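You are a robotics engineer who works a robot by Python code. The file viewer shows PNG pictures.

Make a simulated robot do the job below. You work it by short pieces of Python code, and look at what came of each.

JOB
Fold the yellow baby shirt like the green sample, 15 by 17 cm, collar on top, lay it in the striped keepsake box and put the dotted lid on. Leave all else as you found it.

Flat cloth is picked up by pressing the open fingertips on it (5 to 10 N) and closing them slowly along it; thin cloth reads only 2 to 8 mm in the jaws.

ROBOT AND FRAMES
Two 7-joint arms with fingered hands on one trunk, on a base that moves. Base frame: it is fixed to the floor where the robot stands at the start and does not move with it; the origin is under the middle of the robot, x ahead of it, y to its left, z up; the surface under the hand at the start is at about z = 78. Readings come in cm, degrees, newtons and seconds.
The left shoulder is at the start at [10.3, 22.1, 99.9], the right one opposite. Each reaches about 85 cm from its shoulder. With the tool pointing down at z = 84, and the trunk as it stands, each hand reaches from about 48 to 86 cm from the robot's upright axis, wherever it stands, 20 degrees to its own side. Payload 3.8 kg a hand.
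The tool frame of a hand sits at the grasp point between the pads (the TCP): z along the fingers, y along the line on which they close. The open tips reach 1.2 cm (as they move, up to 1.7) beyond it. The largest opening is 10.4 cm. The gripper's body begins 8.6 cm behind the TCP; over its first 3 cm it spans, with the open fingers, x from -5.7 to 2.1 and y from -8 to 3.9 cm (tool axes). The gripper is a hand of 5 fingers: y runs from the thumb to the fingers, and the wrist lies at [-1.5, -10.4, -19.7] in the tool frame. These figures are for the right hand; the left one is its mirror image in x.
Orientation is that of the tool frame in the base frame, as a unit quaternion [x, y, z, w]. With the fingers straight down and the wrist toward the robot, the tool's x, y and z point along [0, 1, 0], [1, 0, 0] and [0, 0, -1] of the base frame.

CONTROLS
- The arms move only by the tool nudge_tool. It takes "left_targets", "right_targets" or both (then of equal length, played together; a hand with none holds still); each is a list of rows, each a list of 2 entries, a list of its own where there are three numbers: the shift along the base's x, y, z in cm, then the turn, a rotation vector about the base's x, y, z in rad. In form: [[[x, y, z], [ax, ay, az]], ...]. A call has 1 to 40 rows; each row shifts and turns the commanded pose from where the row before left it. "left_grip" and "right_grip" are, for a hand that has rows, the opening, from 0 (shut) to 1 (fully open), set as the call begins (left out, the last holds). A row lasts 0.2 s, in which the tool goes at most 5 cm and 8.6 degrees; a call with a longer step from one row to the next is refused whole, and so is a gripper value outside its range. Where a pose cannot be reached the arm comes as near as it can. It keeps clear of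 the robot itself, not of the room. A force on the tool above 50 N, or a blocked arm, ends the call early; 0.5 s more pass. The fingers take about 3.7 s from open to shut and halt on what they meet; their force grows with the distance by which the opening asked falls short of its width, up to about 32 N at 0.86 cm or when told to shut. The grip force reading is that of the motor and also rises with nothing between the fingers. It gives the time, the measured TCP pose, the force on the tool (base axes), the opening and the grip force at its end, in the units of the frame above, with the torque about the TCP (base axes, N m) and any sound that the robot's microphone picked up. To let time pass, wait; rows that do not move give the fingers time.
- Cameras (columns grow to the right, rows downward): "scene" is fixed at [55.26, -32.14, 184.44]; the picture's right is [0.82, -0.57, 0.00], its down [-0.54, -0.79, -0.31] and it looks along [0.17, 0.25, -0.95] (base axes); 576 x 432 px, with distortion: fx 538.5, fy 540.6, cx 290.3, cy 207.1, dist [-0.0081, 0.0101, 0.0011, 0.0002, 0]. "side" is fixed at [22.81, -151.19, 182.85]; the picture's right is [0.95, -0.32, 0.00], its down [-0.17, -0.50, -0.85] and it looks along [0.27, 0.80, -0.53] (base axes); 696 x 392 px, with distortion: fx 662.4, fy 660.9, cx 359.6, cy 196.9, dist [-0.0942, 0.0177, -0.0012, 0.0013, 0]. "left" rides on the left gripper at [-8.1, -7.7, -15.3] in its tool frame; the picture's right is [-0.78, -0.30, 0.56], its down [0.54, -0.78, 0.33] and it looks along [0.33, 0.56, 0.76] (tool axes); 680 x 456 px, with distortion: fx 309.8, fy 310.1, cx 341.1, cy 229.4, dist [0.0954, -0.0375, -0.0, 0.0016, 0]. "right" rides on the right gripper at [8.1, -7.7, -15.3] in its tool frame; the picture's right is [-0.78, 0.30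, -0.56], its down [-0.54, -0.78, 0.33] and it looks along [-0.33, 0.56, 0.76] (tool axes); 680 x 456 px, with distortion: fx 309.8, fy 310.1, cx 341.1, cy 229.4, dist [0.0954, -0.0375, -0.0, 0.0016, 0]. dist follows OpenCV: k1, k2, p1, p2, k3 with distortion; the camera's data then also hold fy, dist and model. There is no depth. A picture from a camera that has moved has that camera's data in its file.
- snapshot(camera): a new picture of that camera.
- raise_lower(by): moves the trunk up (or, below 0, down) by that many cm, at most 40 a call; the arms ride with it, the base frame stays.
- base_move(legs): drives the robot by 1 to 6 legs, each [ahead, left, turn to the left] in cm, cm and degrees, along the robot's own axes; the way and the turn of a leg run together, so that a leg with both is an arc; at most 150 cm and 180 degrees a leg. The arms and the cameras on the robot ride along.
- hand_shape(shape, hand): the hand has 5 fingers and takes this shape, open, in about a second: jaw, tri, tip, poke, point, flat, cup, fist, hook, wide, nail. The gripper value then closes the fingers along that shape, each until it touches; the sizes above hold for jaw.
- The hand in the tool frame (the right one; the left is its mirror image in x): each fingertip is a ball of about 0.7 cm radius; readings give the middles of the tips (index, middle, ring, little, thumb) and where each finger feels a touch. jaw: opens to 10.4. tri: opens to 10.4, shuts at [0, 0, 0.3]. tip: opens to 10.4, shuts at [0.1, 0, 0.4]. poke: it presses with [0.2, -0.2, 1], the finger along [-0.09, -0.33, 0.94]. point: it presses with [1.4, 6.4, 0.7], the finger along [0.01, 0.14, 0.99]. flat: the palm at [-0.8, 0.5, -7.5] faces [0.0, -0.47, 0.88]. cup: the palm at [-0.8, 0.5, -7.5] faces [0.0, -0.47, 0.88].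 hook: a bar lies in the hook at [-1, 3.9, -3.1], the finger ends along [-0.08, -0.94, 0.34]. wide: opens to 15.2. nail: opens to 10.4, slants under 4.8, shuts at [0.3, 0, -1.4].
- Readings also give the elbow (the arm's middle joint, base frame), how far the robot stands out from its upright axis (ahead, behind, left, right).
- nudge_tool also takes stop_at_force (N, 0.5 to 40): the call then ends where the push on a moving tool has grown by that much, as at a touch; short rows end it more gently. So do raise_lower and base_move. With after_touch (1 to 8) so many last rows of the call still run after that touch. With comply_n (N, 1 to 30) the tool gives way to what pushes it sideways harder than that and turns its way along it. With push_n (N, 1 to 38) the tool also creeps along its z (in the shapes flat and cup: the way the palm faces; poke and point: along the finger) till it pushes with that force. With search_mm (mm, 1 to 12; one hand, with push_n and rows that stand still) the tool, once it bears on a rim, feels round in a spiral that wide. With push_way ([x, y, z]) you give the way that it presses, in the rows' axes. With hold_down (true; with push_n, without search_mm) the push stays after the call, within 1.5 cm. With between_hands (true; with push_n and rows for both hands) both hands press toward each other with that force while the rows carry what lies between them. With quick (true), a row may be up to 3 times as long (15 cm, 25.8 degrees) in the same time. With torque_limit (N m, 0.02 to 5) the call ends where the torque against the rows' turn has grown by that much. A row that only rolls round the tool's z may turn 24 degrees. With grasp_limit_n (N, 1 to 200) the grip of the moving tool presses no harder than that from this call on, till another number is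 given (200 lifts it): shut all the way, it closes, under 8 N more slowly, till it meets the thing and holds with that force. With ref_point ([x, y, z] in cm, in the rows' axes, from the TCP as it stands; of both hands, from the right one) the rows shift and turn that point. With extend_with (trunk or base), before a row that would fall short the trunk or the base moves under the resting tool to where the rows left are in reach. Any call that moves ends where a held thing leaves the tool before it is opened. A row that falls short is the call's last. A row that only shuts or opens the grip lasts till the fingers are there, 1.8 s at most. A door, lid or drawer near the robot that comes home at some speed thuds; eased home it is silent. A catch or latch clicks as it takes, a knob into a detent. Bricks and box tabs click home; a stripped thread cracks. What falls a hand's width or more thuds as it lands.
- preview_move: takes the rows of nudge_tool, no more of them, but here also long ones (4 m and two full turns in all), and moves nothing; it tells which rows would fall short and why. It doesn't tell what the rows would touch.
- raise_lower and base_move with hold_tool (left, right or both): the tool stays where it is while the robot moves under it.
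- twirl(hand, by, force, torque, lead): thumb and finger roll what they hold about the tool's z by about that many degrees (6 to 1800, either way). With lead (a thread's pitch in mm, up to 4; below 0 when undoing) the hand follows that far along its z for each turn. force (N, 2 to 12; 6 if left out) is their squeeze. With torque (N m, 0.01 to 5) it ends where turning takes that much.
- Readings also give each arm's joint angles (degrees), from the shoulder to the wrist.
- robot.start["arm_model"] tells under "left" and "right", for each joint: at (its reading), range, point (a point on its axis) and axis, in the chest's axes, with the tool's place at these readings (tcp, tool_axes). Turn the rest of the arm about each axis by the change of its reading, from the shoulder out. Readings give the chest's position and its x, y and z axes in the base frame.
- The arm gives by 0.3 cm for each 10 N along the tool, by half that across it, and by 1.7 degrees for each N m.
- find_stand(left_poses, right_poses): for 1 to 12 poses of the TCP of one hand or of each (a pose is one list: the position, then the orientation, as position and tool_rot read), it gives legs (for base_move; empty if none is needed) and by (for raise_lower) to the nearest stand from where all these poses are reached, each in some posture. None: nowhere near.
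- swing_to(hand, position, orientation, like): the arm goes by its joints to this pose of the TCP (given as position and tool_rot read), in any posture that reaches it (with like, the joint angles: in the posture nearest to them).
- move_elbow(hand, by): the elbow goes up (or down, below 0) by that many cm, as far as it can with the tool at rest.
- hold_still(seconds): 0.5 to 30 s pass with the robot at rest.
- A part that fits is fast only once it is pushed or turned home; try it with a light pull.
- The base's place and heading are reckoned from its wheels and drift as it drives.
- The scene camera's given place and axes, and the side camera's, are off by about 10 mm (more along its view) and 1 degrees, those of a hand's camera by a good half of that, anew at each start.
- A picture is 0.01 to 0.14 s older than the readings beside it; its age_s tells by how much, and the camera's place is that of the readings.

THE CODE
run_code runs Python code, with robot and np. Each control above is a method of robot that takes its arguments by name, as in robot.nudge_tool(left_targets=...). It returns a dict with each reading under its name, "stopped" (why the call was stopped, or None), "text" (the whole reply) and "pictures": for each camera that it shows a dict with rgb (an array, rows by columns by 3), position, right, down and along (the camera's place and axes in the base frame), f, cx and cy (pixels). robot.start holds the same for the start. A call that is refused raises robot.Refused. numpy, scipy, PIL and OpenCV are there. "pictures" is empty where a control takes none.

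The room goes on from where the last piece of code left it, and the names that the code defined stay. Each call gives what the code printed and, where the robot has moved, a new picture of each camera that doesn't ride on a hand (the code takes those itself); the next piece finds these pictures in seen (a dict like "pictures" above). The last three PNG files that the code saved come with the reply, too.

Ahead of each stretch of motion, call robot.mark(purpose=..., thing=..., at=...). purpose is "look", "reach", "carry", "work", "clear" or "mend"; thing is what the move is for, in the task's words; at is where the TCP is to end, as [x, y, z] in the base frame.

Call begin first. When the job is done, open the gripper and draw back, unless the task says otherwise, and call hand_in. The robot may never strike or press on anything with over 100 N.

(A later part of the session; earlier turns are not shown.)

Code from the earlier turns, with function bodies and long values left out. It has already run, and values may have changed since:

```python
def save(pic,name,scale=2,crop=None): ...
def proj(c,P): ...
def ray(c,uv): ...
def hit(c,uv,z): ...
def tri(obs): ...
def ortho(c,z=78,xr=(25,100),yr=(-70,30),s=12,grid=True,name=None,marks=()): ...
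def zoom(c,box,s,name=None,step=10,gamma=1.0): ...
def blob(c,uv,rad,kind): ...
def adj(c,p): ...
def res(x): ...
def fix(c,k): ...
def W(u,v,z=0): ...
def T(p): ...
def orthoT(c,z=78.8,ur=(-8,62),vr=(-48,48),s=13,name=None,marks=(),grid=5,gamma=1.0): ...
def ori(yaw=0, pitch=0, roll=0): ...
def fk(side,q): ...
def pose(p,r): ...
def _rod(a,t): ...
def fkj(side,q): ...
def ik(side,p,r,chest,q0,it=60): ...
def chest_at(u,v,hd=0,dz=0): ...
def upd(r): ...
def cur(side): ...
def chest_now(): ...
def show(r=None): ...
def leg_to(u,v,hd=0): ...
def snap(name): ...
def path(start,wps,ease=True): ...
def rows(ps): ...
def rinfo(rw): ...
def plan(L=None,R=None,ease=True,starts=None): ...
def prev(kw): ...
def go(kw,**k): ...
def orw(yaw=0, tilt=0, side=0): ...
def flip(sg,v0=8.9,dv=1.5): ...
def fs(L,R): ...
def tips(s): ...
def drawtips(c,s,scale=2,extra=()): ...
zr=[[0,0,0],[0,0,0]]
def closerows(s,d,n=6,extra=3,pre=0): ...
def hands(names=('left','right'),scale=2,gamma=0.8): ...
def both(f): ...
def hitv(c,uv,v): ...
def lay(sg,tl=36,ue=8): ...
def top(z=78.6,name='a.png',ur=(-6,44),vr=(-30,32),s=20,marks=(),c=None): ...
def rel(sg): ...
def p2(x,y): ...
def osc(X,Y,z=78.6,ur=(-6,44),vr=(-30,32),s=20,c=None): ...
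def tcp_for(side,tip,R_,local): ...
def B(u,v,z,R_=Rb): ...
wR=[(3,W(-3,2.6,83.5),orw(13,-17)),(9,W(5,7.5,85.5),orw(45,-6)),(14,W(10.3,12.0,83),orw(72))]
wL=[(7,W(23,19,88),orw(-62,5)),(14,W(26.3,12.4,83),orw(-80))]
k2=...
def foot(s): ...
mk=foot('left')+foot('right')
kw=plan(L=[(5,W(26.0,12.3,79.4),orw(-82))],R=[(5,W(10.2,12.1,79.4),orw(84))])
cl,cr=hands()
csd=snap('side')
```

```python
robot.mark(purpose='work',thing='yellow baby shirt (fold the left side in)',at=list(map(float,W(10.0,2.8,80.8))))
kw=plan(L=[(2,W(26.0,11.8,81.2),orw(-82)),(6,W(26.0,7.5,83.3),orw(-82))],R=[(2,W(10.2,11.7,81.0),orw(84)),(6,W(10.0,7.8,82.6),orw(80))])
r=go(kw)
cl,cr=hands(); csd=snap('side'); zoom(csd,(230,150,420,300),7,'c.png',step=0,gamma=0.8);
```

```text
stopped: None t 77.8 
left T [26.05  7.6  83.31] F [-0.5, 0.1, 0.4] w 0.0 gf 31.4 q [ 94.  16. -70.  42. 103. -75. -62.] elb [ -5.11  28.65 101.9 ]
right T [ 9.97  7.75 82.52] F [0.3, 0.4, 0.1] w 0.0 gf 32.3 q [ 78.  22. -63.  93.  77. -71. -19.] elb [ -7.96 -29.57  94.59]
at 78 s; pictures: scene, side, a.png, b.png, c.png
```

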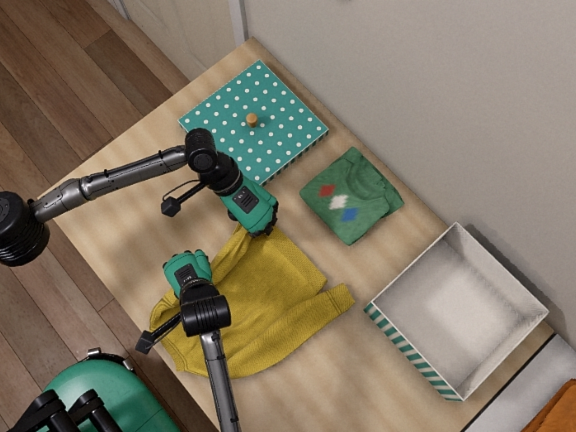

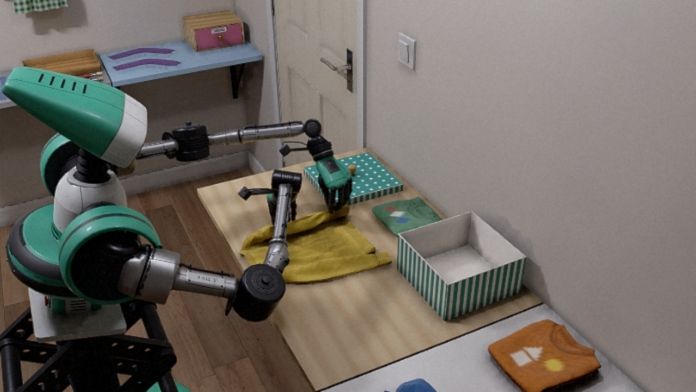

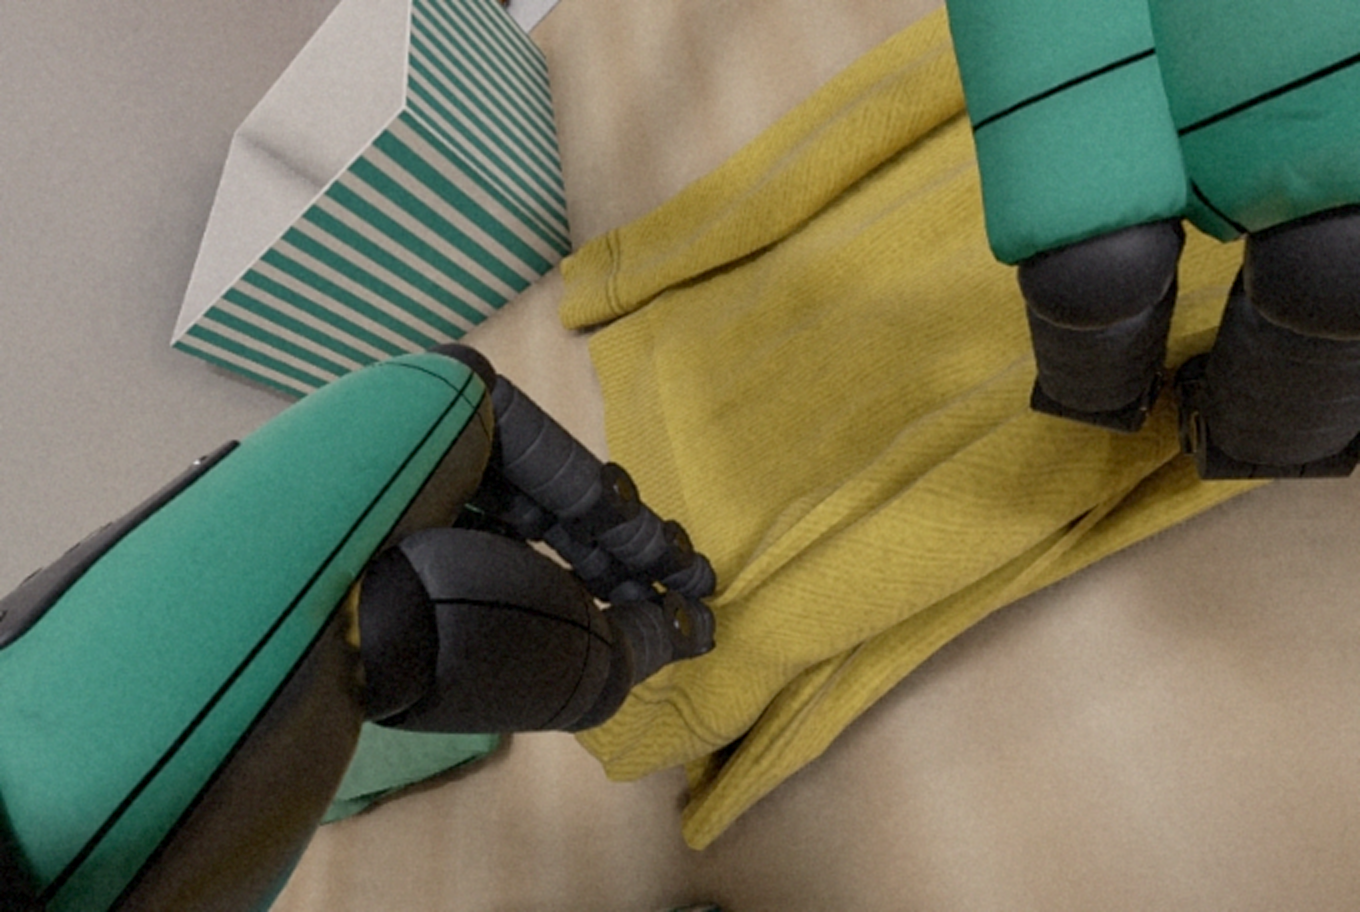

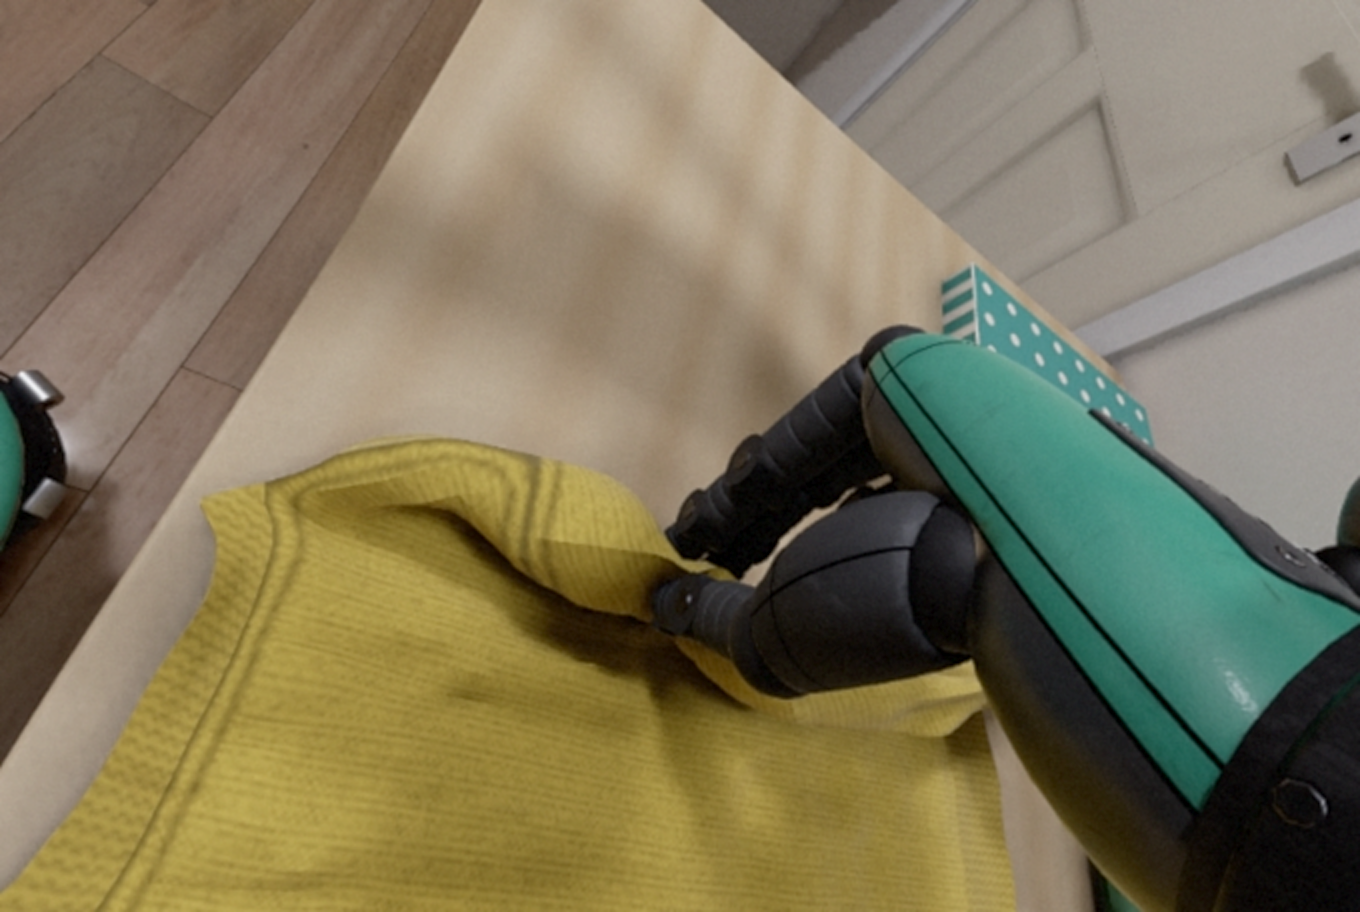

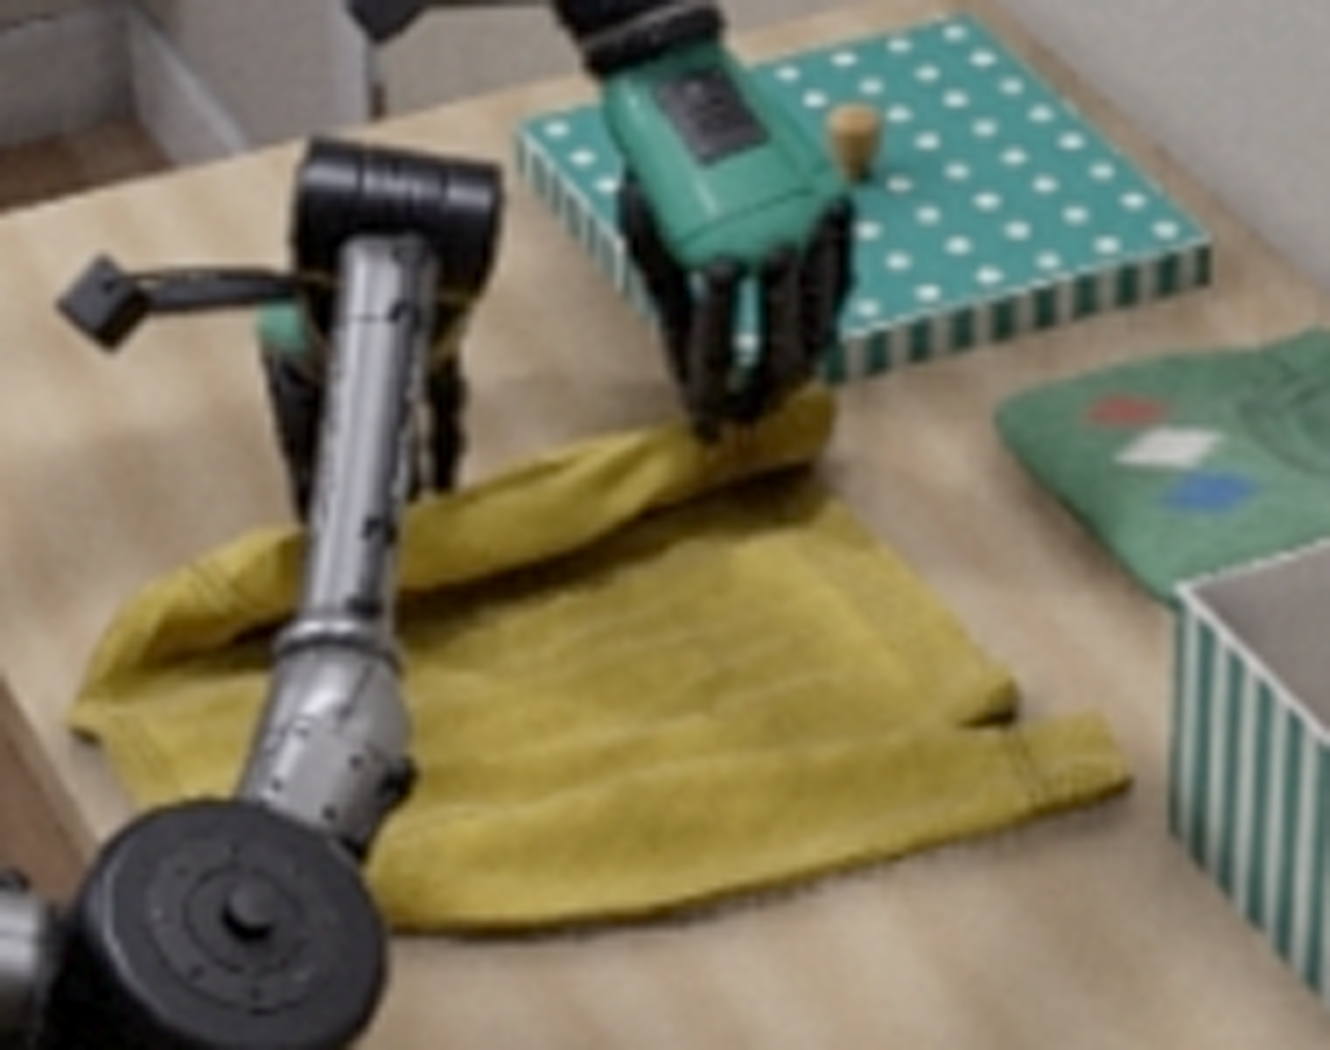

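```python
kw=plan(L=[(6,W(26.0,1.5,82.3),orw(-84))],R=[(6,W(9.6,2.6,81.2),orw(74))])
r=go(kw)
cl,cr=hands(); csn=top(name='c.png')
```

```text
stopped: None t 79.5 
left T [25.97  1.45 82.22] F [-1.0, -0.2, 0.2] w 0.0 gf 32.4 q [ 94.   6. -70.  32. 101. -74. -64.] elb [ -4.61  23.21 102.  ]
right T [ 9.63  2.61 81.21] F [1.0, 0.8, -0.3] w 0.0 gf 31.6 q [ 73.  31. -61. 101.  75. -69. -14.] elb [-10.34 -34.07  93.72]
at 82 s; pictures: scene, side, a.png, b.png, c.png
```

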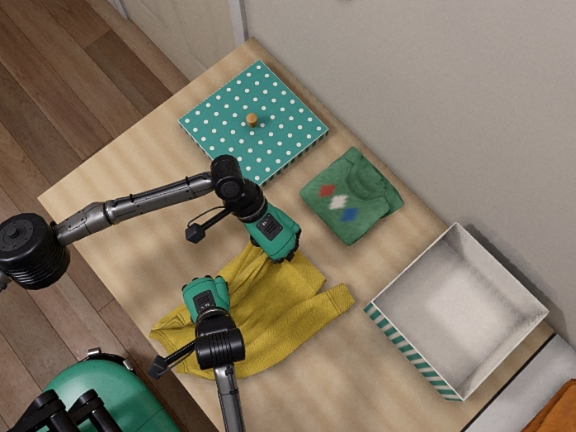

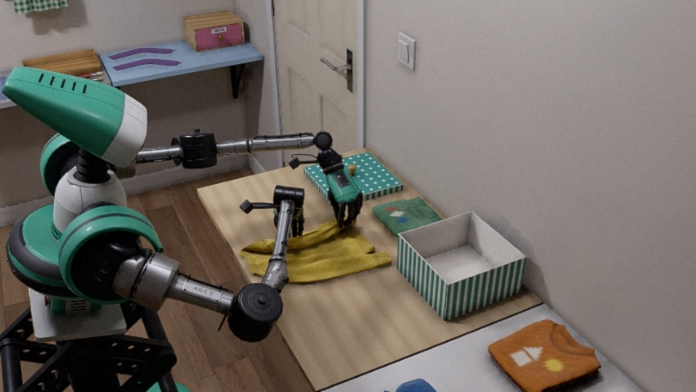

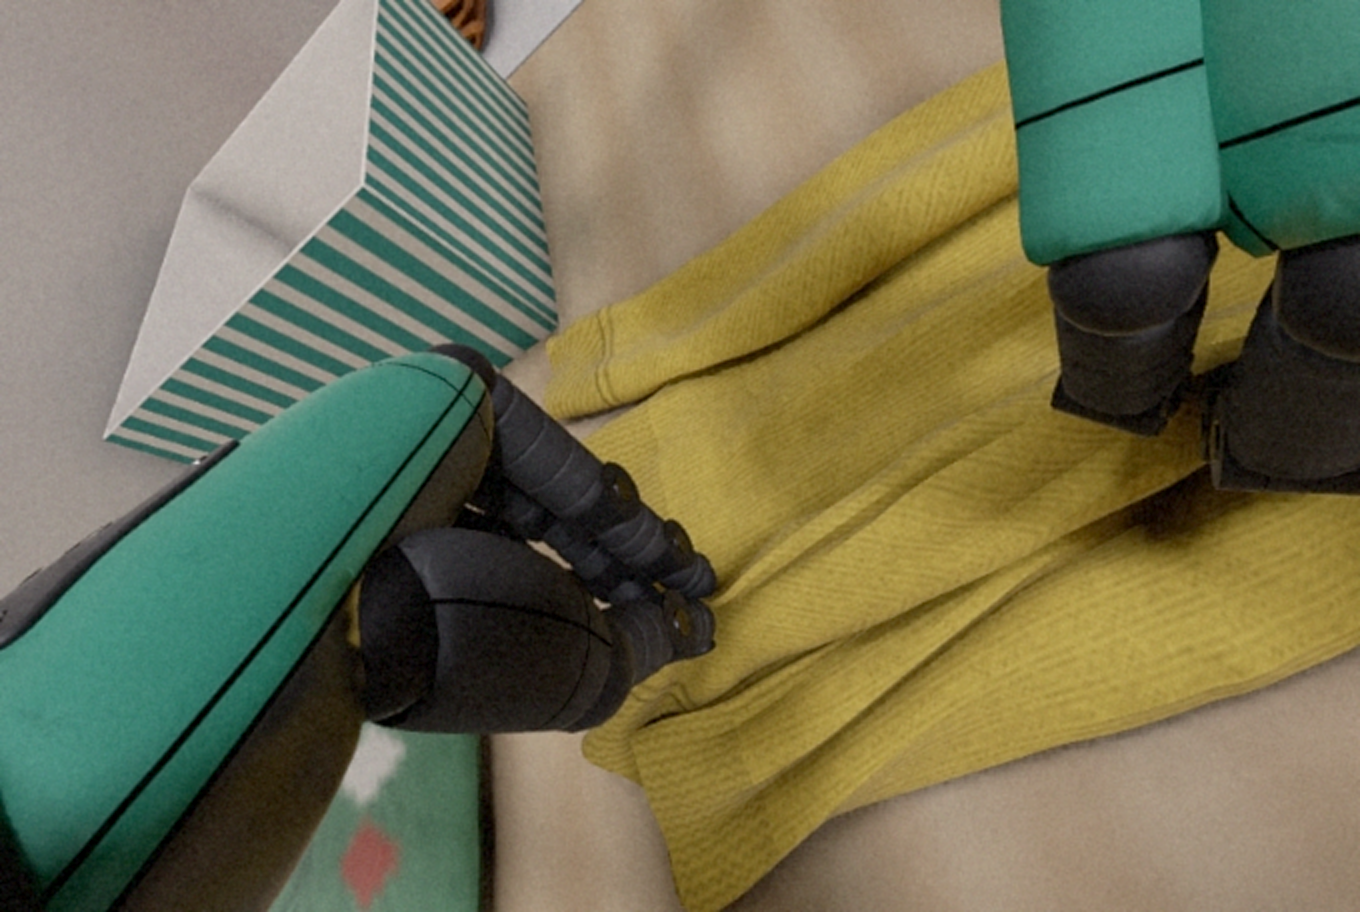

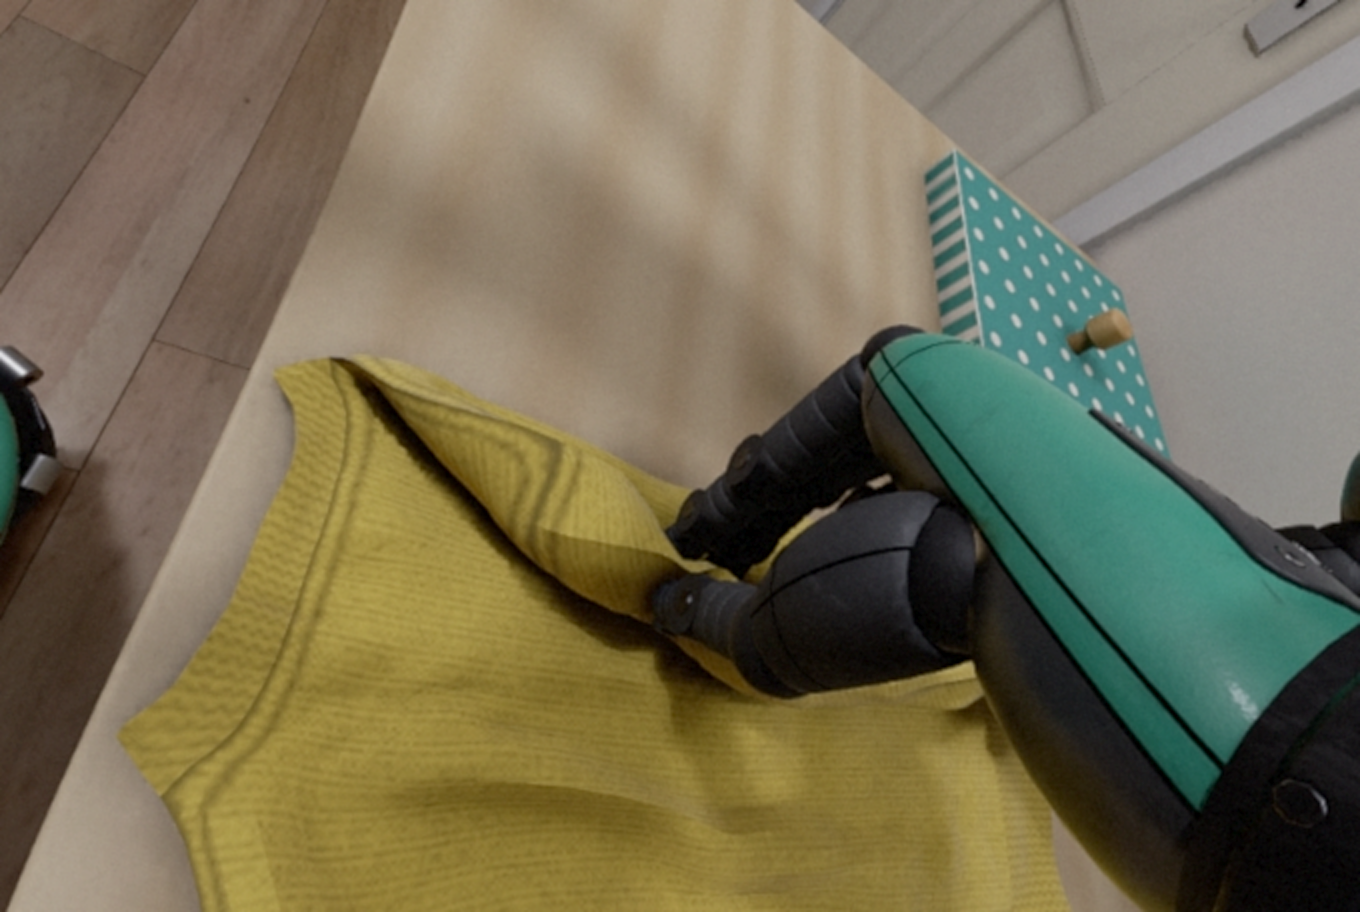

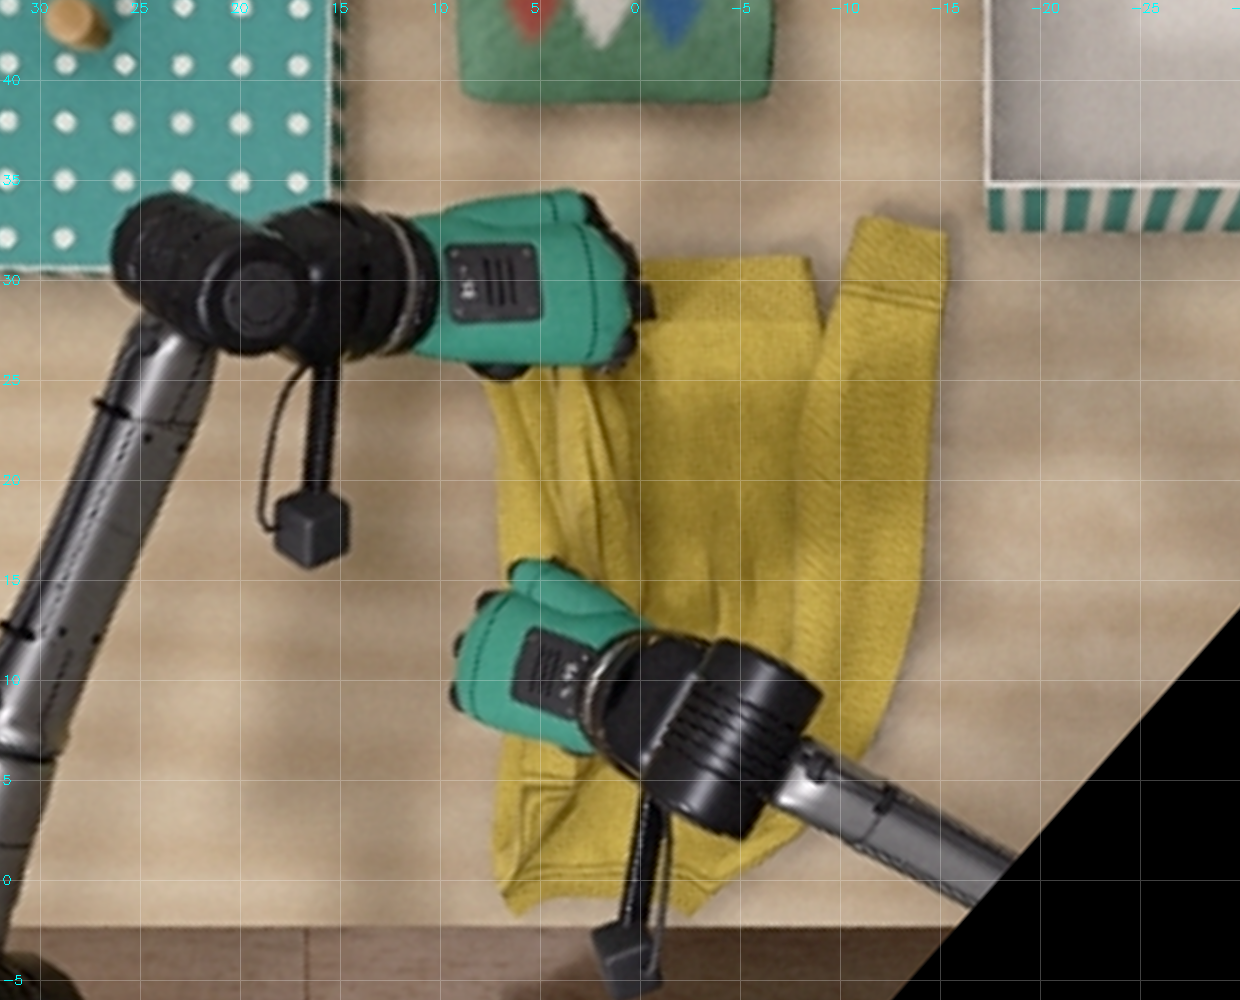

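```python
mk=foot('left')+foot('right')
orthoT(cl,z=79.5,ur=(5,40),vr=(-17,20),s=28,name='a.png',gamma=0.8,marks=mk)
zoom(cl,(260,230,620,456),3.8,'b.png',step=0,gamma=0.8)
csd=snap('side'); zoom(csd,(230,170,420,300),7,'c.png',step=0,gamma=0.8);
print(T(cl['position']))
for z in(78.5,79.5,80.5,81.5):
    print(z,[T(hit(cl,p2(*p),z)) for p in[(690,910),(632,735),(830,815),(1100,740),(585,745)]])
```

```text
[16.92  7.89 97.21]
78.5 [array([29.88,  8.6 , 78.5 ]), array([31.04,  3.62, 78.5 ]), array([24.8 ,  7.29, 78.5 ]), array([17.88,  7.13, 78.5 ]), array([33.18,  3.36, 78.5 ])]
79.5 [array([29.18,  8.56, 79.5 ]), array([30.29,  3.85, 79.5 ]), array([24.38,  7.32, 79.5 ]), array([17.83,  7.17, 79.5 ]), array([32.31,  3.61, 79.5 ])]
80.5 [array([28.49,  8.52, 80.5 ]), array([29.53,  4.08, 80.5 ]), array([23.96,  7.35, 80.5 ]), array([17.78,  7.21, 80.5 ]), array([31.44,  3.85, 80.5 ])]
81.5 [array([27.8 ,  8.49, 81.5 ]), array([28.78,  4.31, 81.5 ]), array([23.54,  7.39, 81.5 ]), array([17.73,  7.25, 81.5 ]), array([30.57,  4.09, 81.5 ])]
at 86 s; pictures: a.png, b.png, c.png
```

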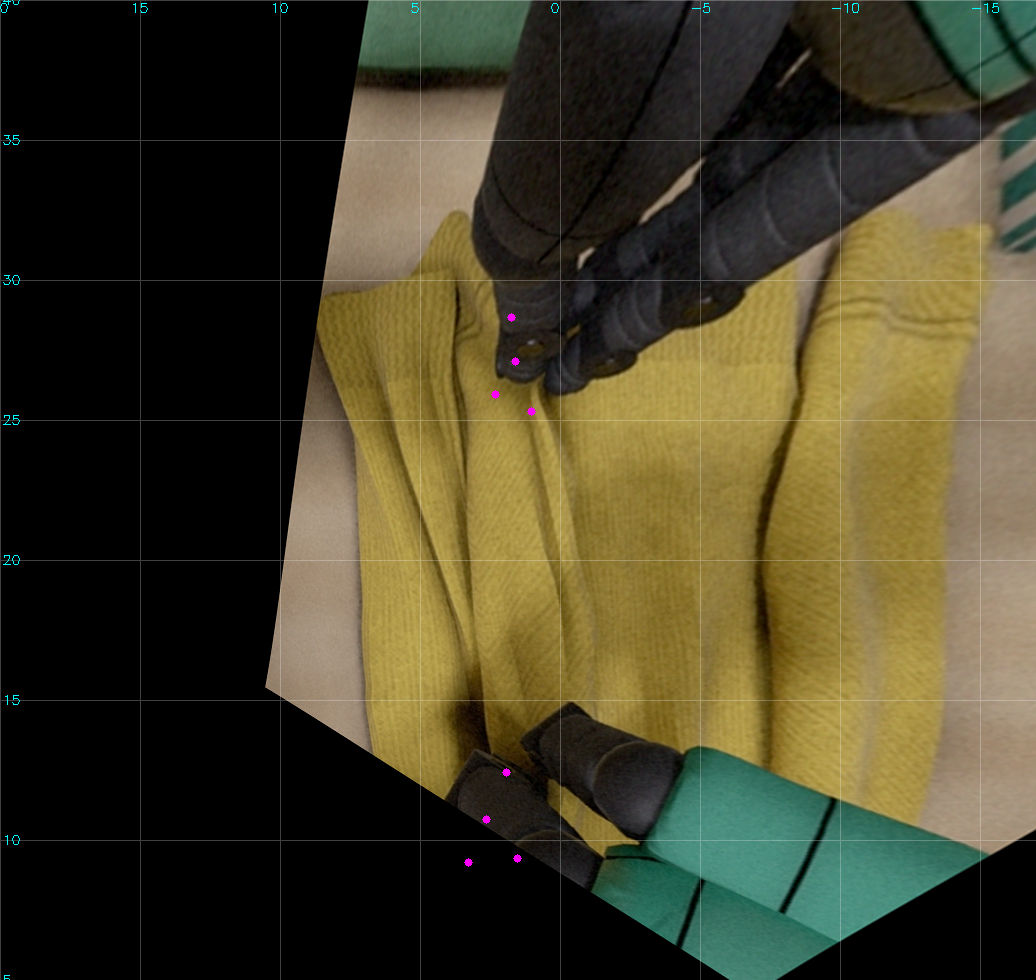

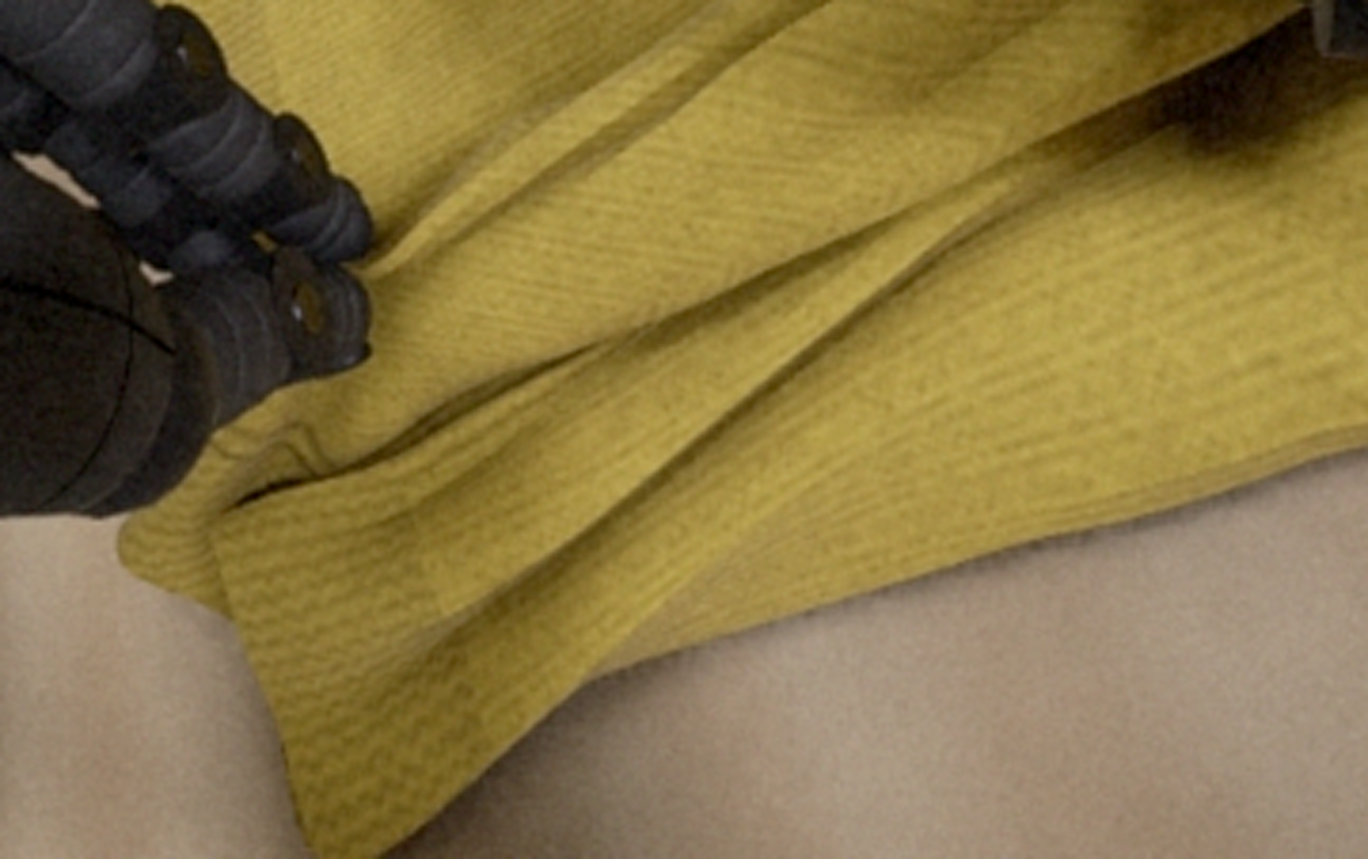

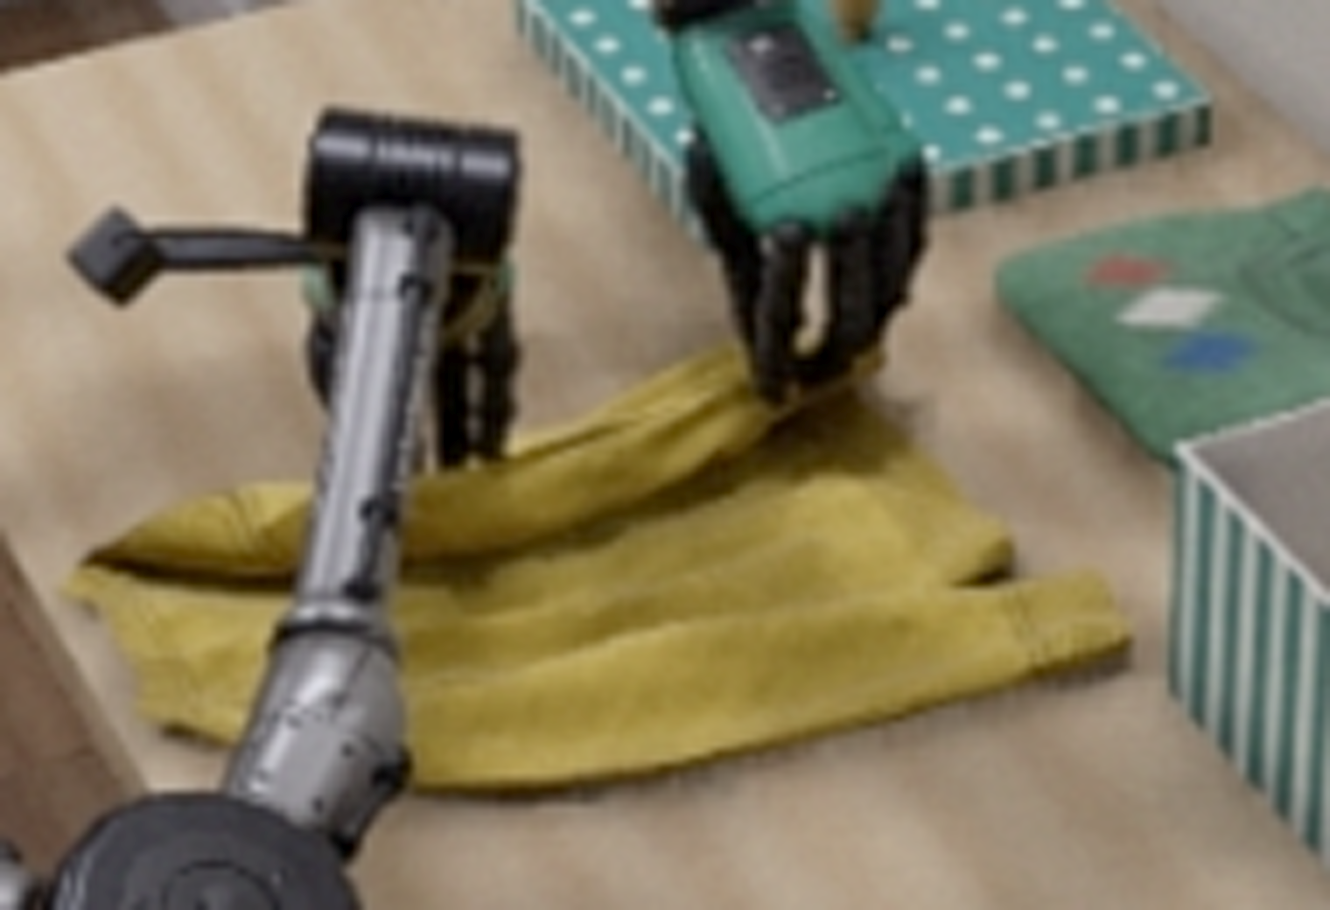

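```python
kw=plan(L=[(3,W(26.0,2.3,83.6),orw(-84)),(7,W(25.8,5.2,83.6),orw(-84))],R=[(7,W(9.7,5.4,80.6),orw(80))])
r=go(kw)
cl,cr=hands(); csn=top(name='c.png')
```

```text
stopped: None t 88.2 
left T [25.78  5.27 83.63] F [-0.7, -0.2, 0.0] w 0.0 gf 31.9 q [ 94.  13. -68.  40. 101. -76. -62.] elb [ -4.78  26.79 101.9 ]
right T [ 9.73  5.39 80.6 ] F [0.0, 0.0, 0.2] w 0.0 gf 31.4 q [ 74.  26. -62.  95.  77. -69. -21.] elb [ -9.25 -31.52  93.38]
at 88 s; pictures: scene, side, a.png, b.png, c.png
```

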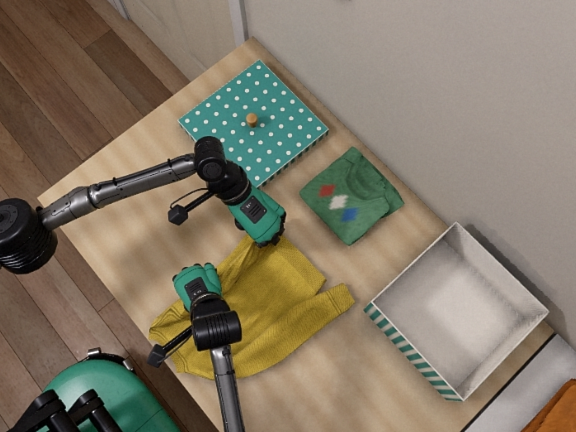

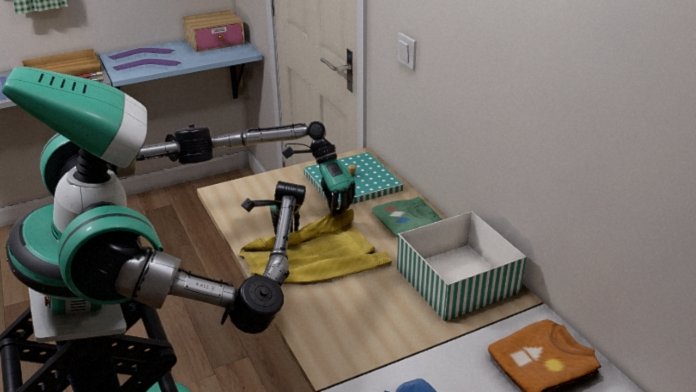

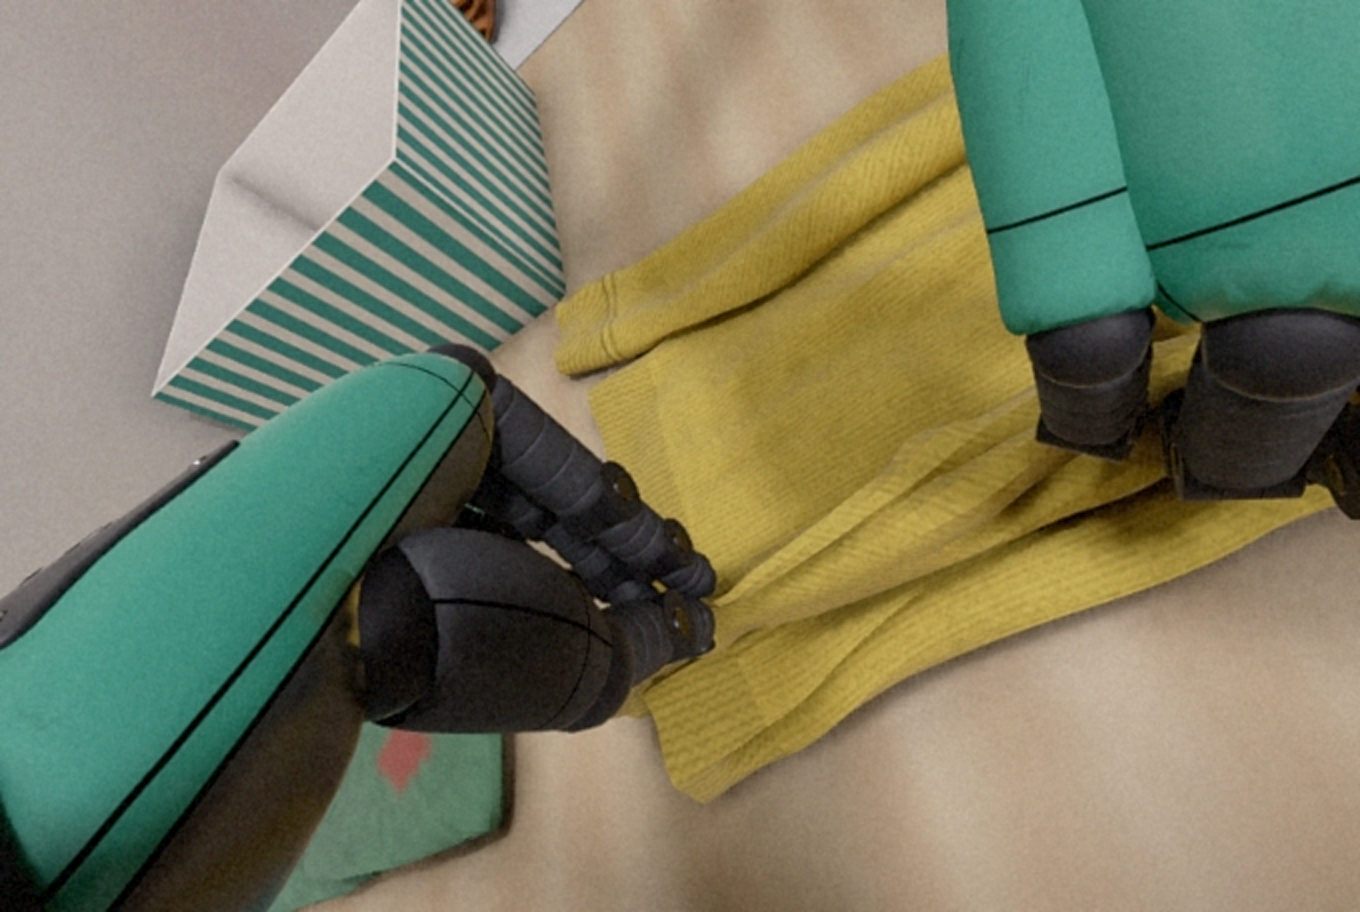

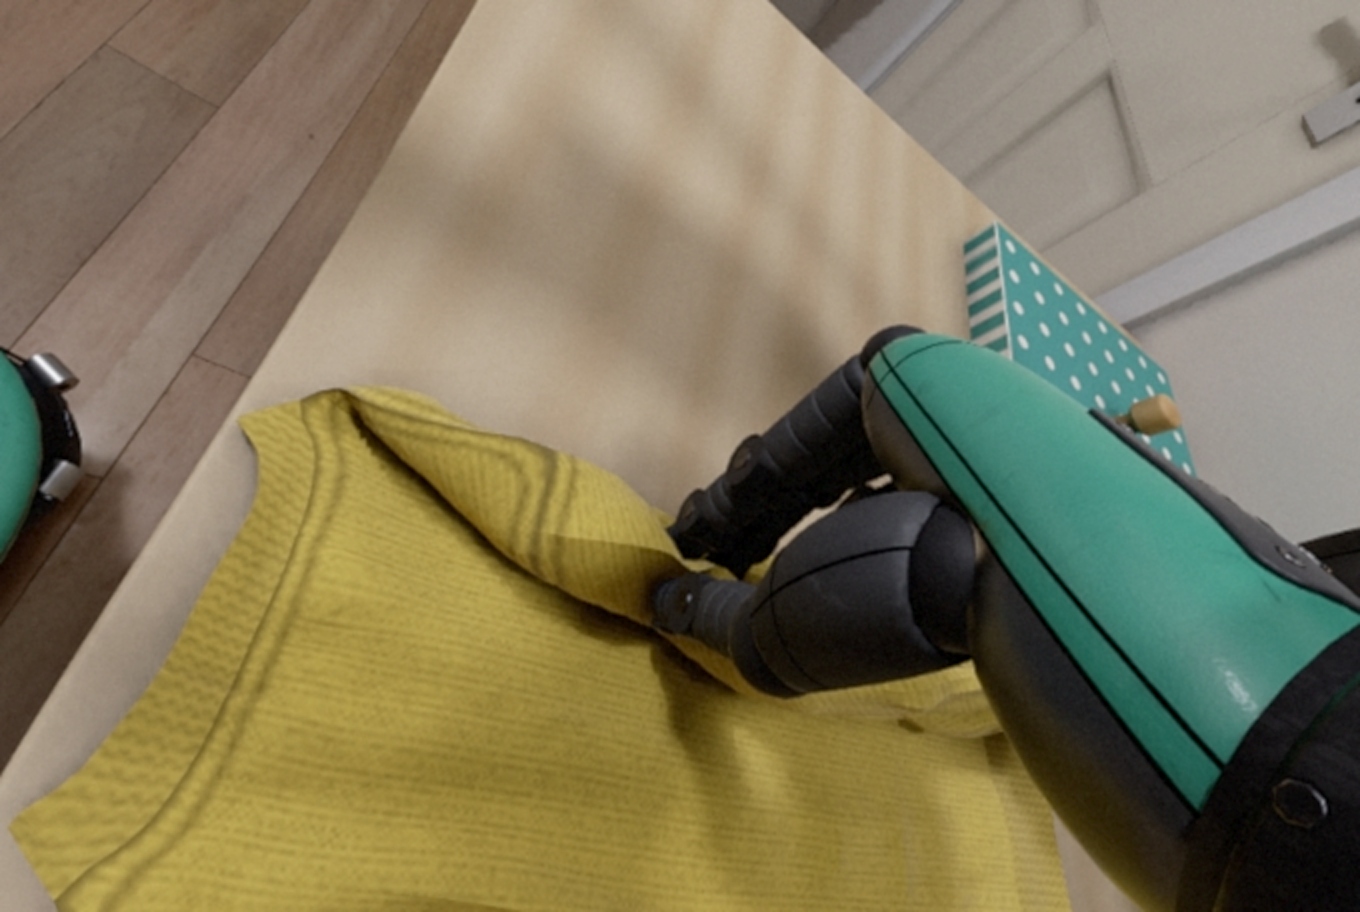

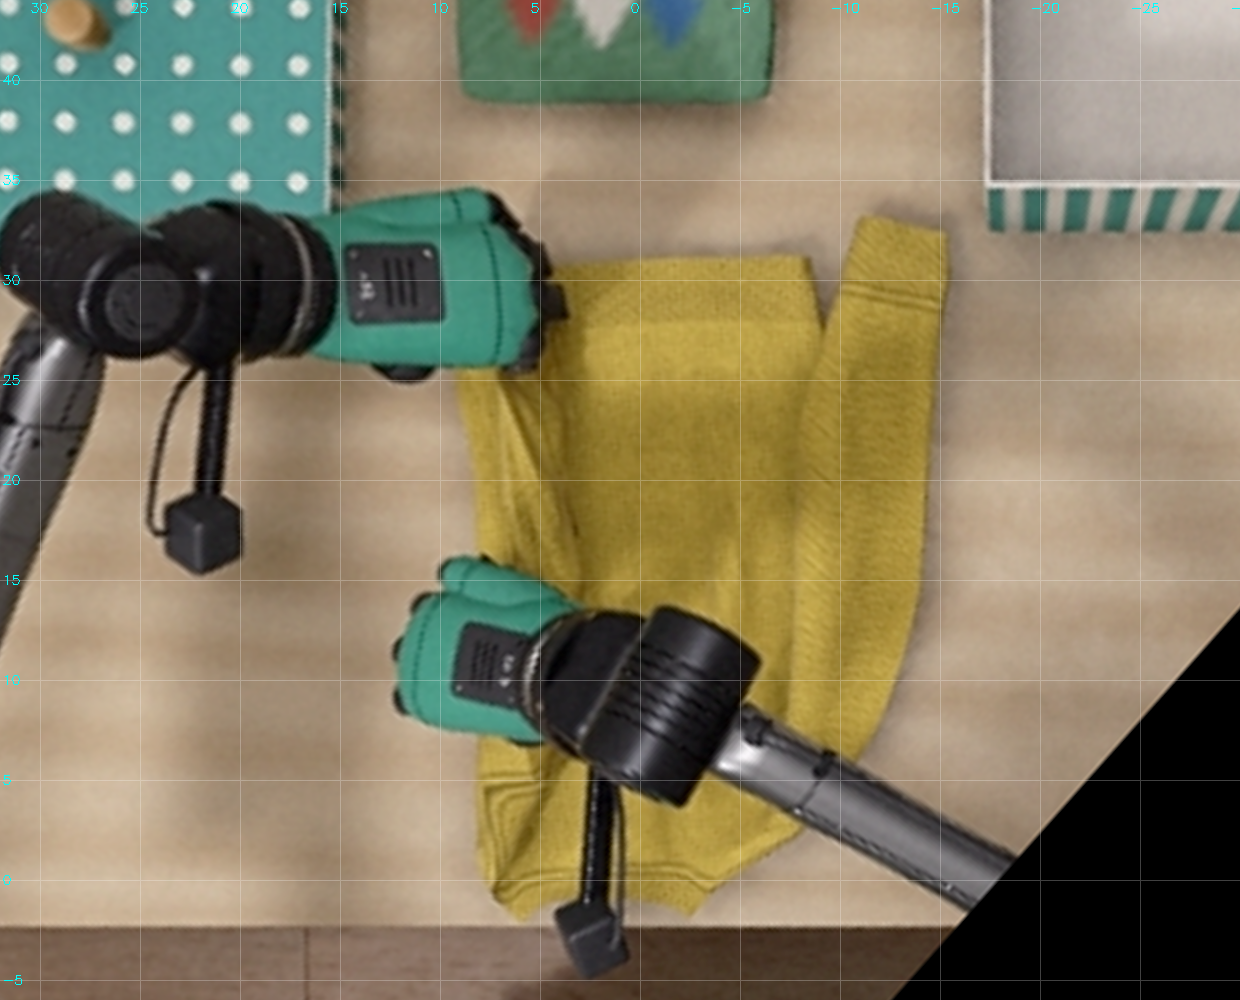

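```python
kw=plan(L=[(7,W(26.0,5.2,80.9),orw(-84))],R=[(7,W(9.7,6.3,80.8),orw(80,0,32))]); r=prev(kw)
r=go(kw)
kw=plan(R=[(4,W(9.7,6.2,81.0),orw(80,0,32)),(8,W(9.7,3.2,83),orw(80,0,28)),(12,W(9.7,-2,86),orw(78,0,14))])
robot.mark(purpose='clear',thing='yellow baby shirt',at=list(map(float,W(9.7,-2,86))))
r=go(kw,right_grip=0.3)
cl,cr=hands(); csn=top(name='c.png')
```

```text
{'left_targets': (7, np.float64(0.58), np.float64(0.1)), 'right_targets': (7, np.float64(0.2), np.float64(6.7))}
every row is in reach
left fingertips at the last pose, as now bent (base frame): [[63.9, -7.4, 80.6], [65.5, -6.6, 80.6], [67.0, -6.2, 80.9], [68.6, -5.9, 82.2], [64.2, -6.1, 80.6]]
right fingertips at the last pose, as now bent (base frame): [[47.6, -7.4, 80.7], [49.2, -7.4, 80.4], [51.0, -7.9, 80.5], [52.5, -8.5, 81.5], [48.1, -8.8, 79.9]]
stopped: None t 90.3 
left T [25.93  5.11 80.92] F [-0.7, -0.3, 0.3] w 0.0 gf 32.1 q [ 93.  12. -71.  38. 103. -74. -65.] elb [ -4.87  26.29 101.2 ]
right T [ 9.72  6.3  80.82] F [0.7, 0.3, 0.6] w 0.0 gf 31.8 q [ 54.  31. -48.  96.  99. -50. -47.] elb [-15.26 -34.44  87.39]
stopped: None t 93.9 
left T [25.94  5.12 80.92] F [-0.5, -0.1, 0.3] w 0.0 gf 32.7 q [ 93.  12. -71.  38. 103. -74. -65.] elb [ -4.87  26.29 101.2 ]
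right T [ 9.7  -2.01 86.03] F [0.0, 0.1, 0.0] w 3.24 gf 0.1 q [ 67.  42. -49. 104.  93. -65. -30.] elb [-13.87 -38.78  93.31]
at 94 s; pictures: scene, side, a.png, b.png, c.png
```

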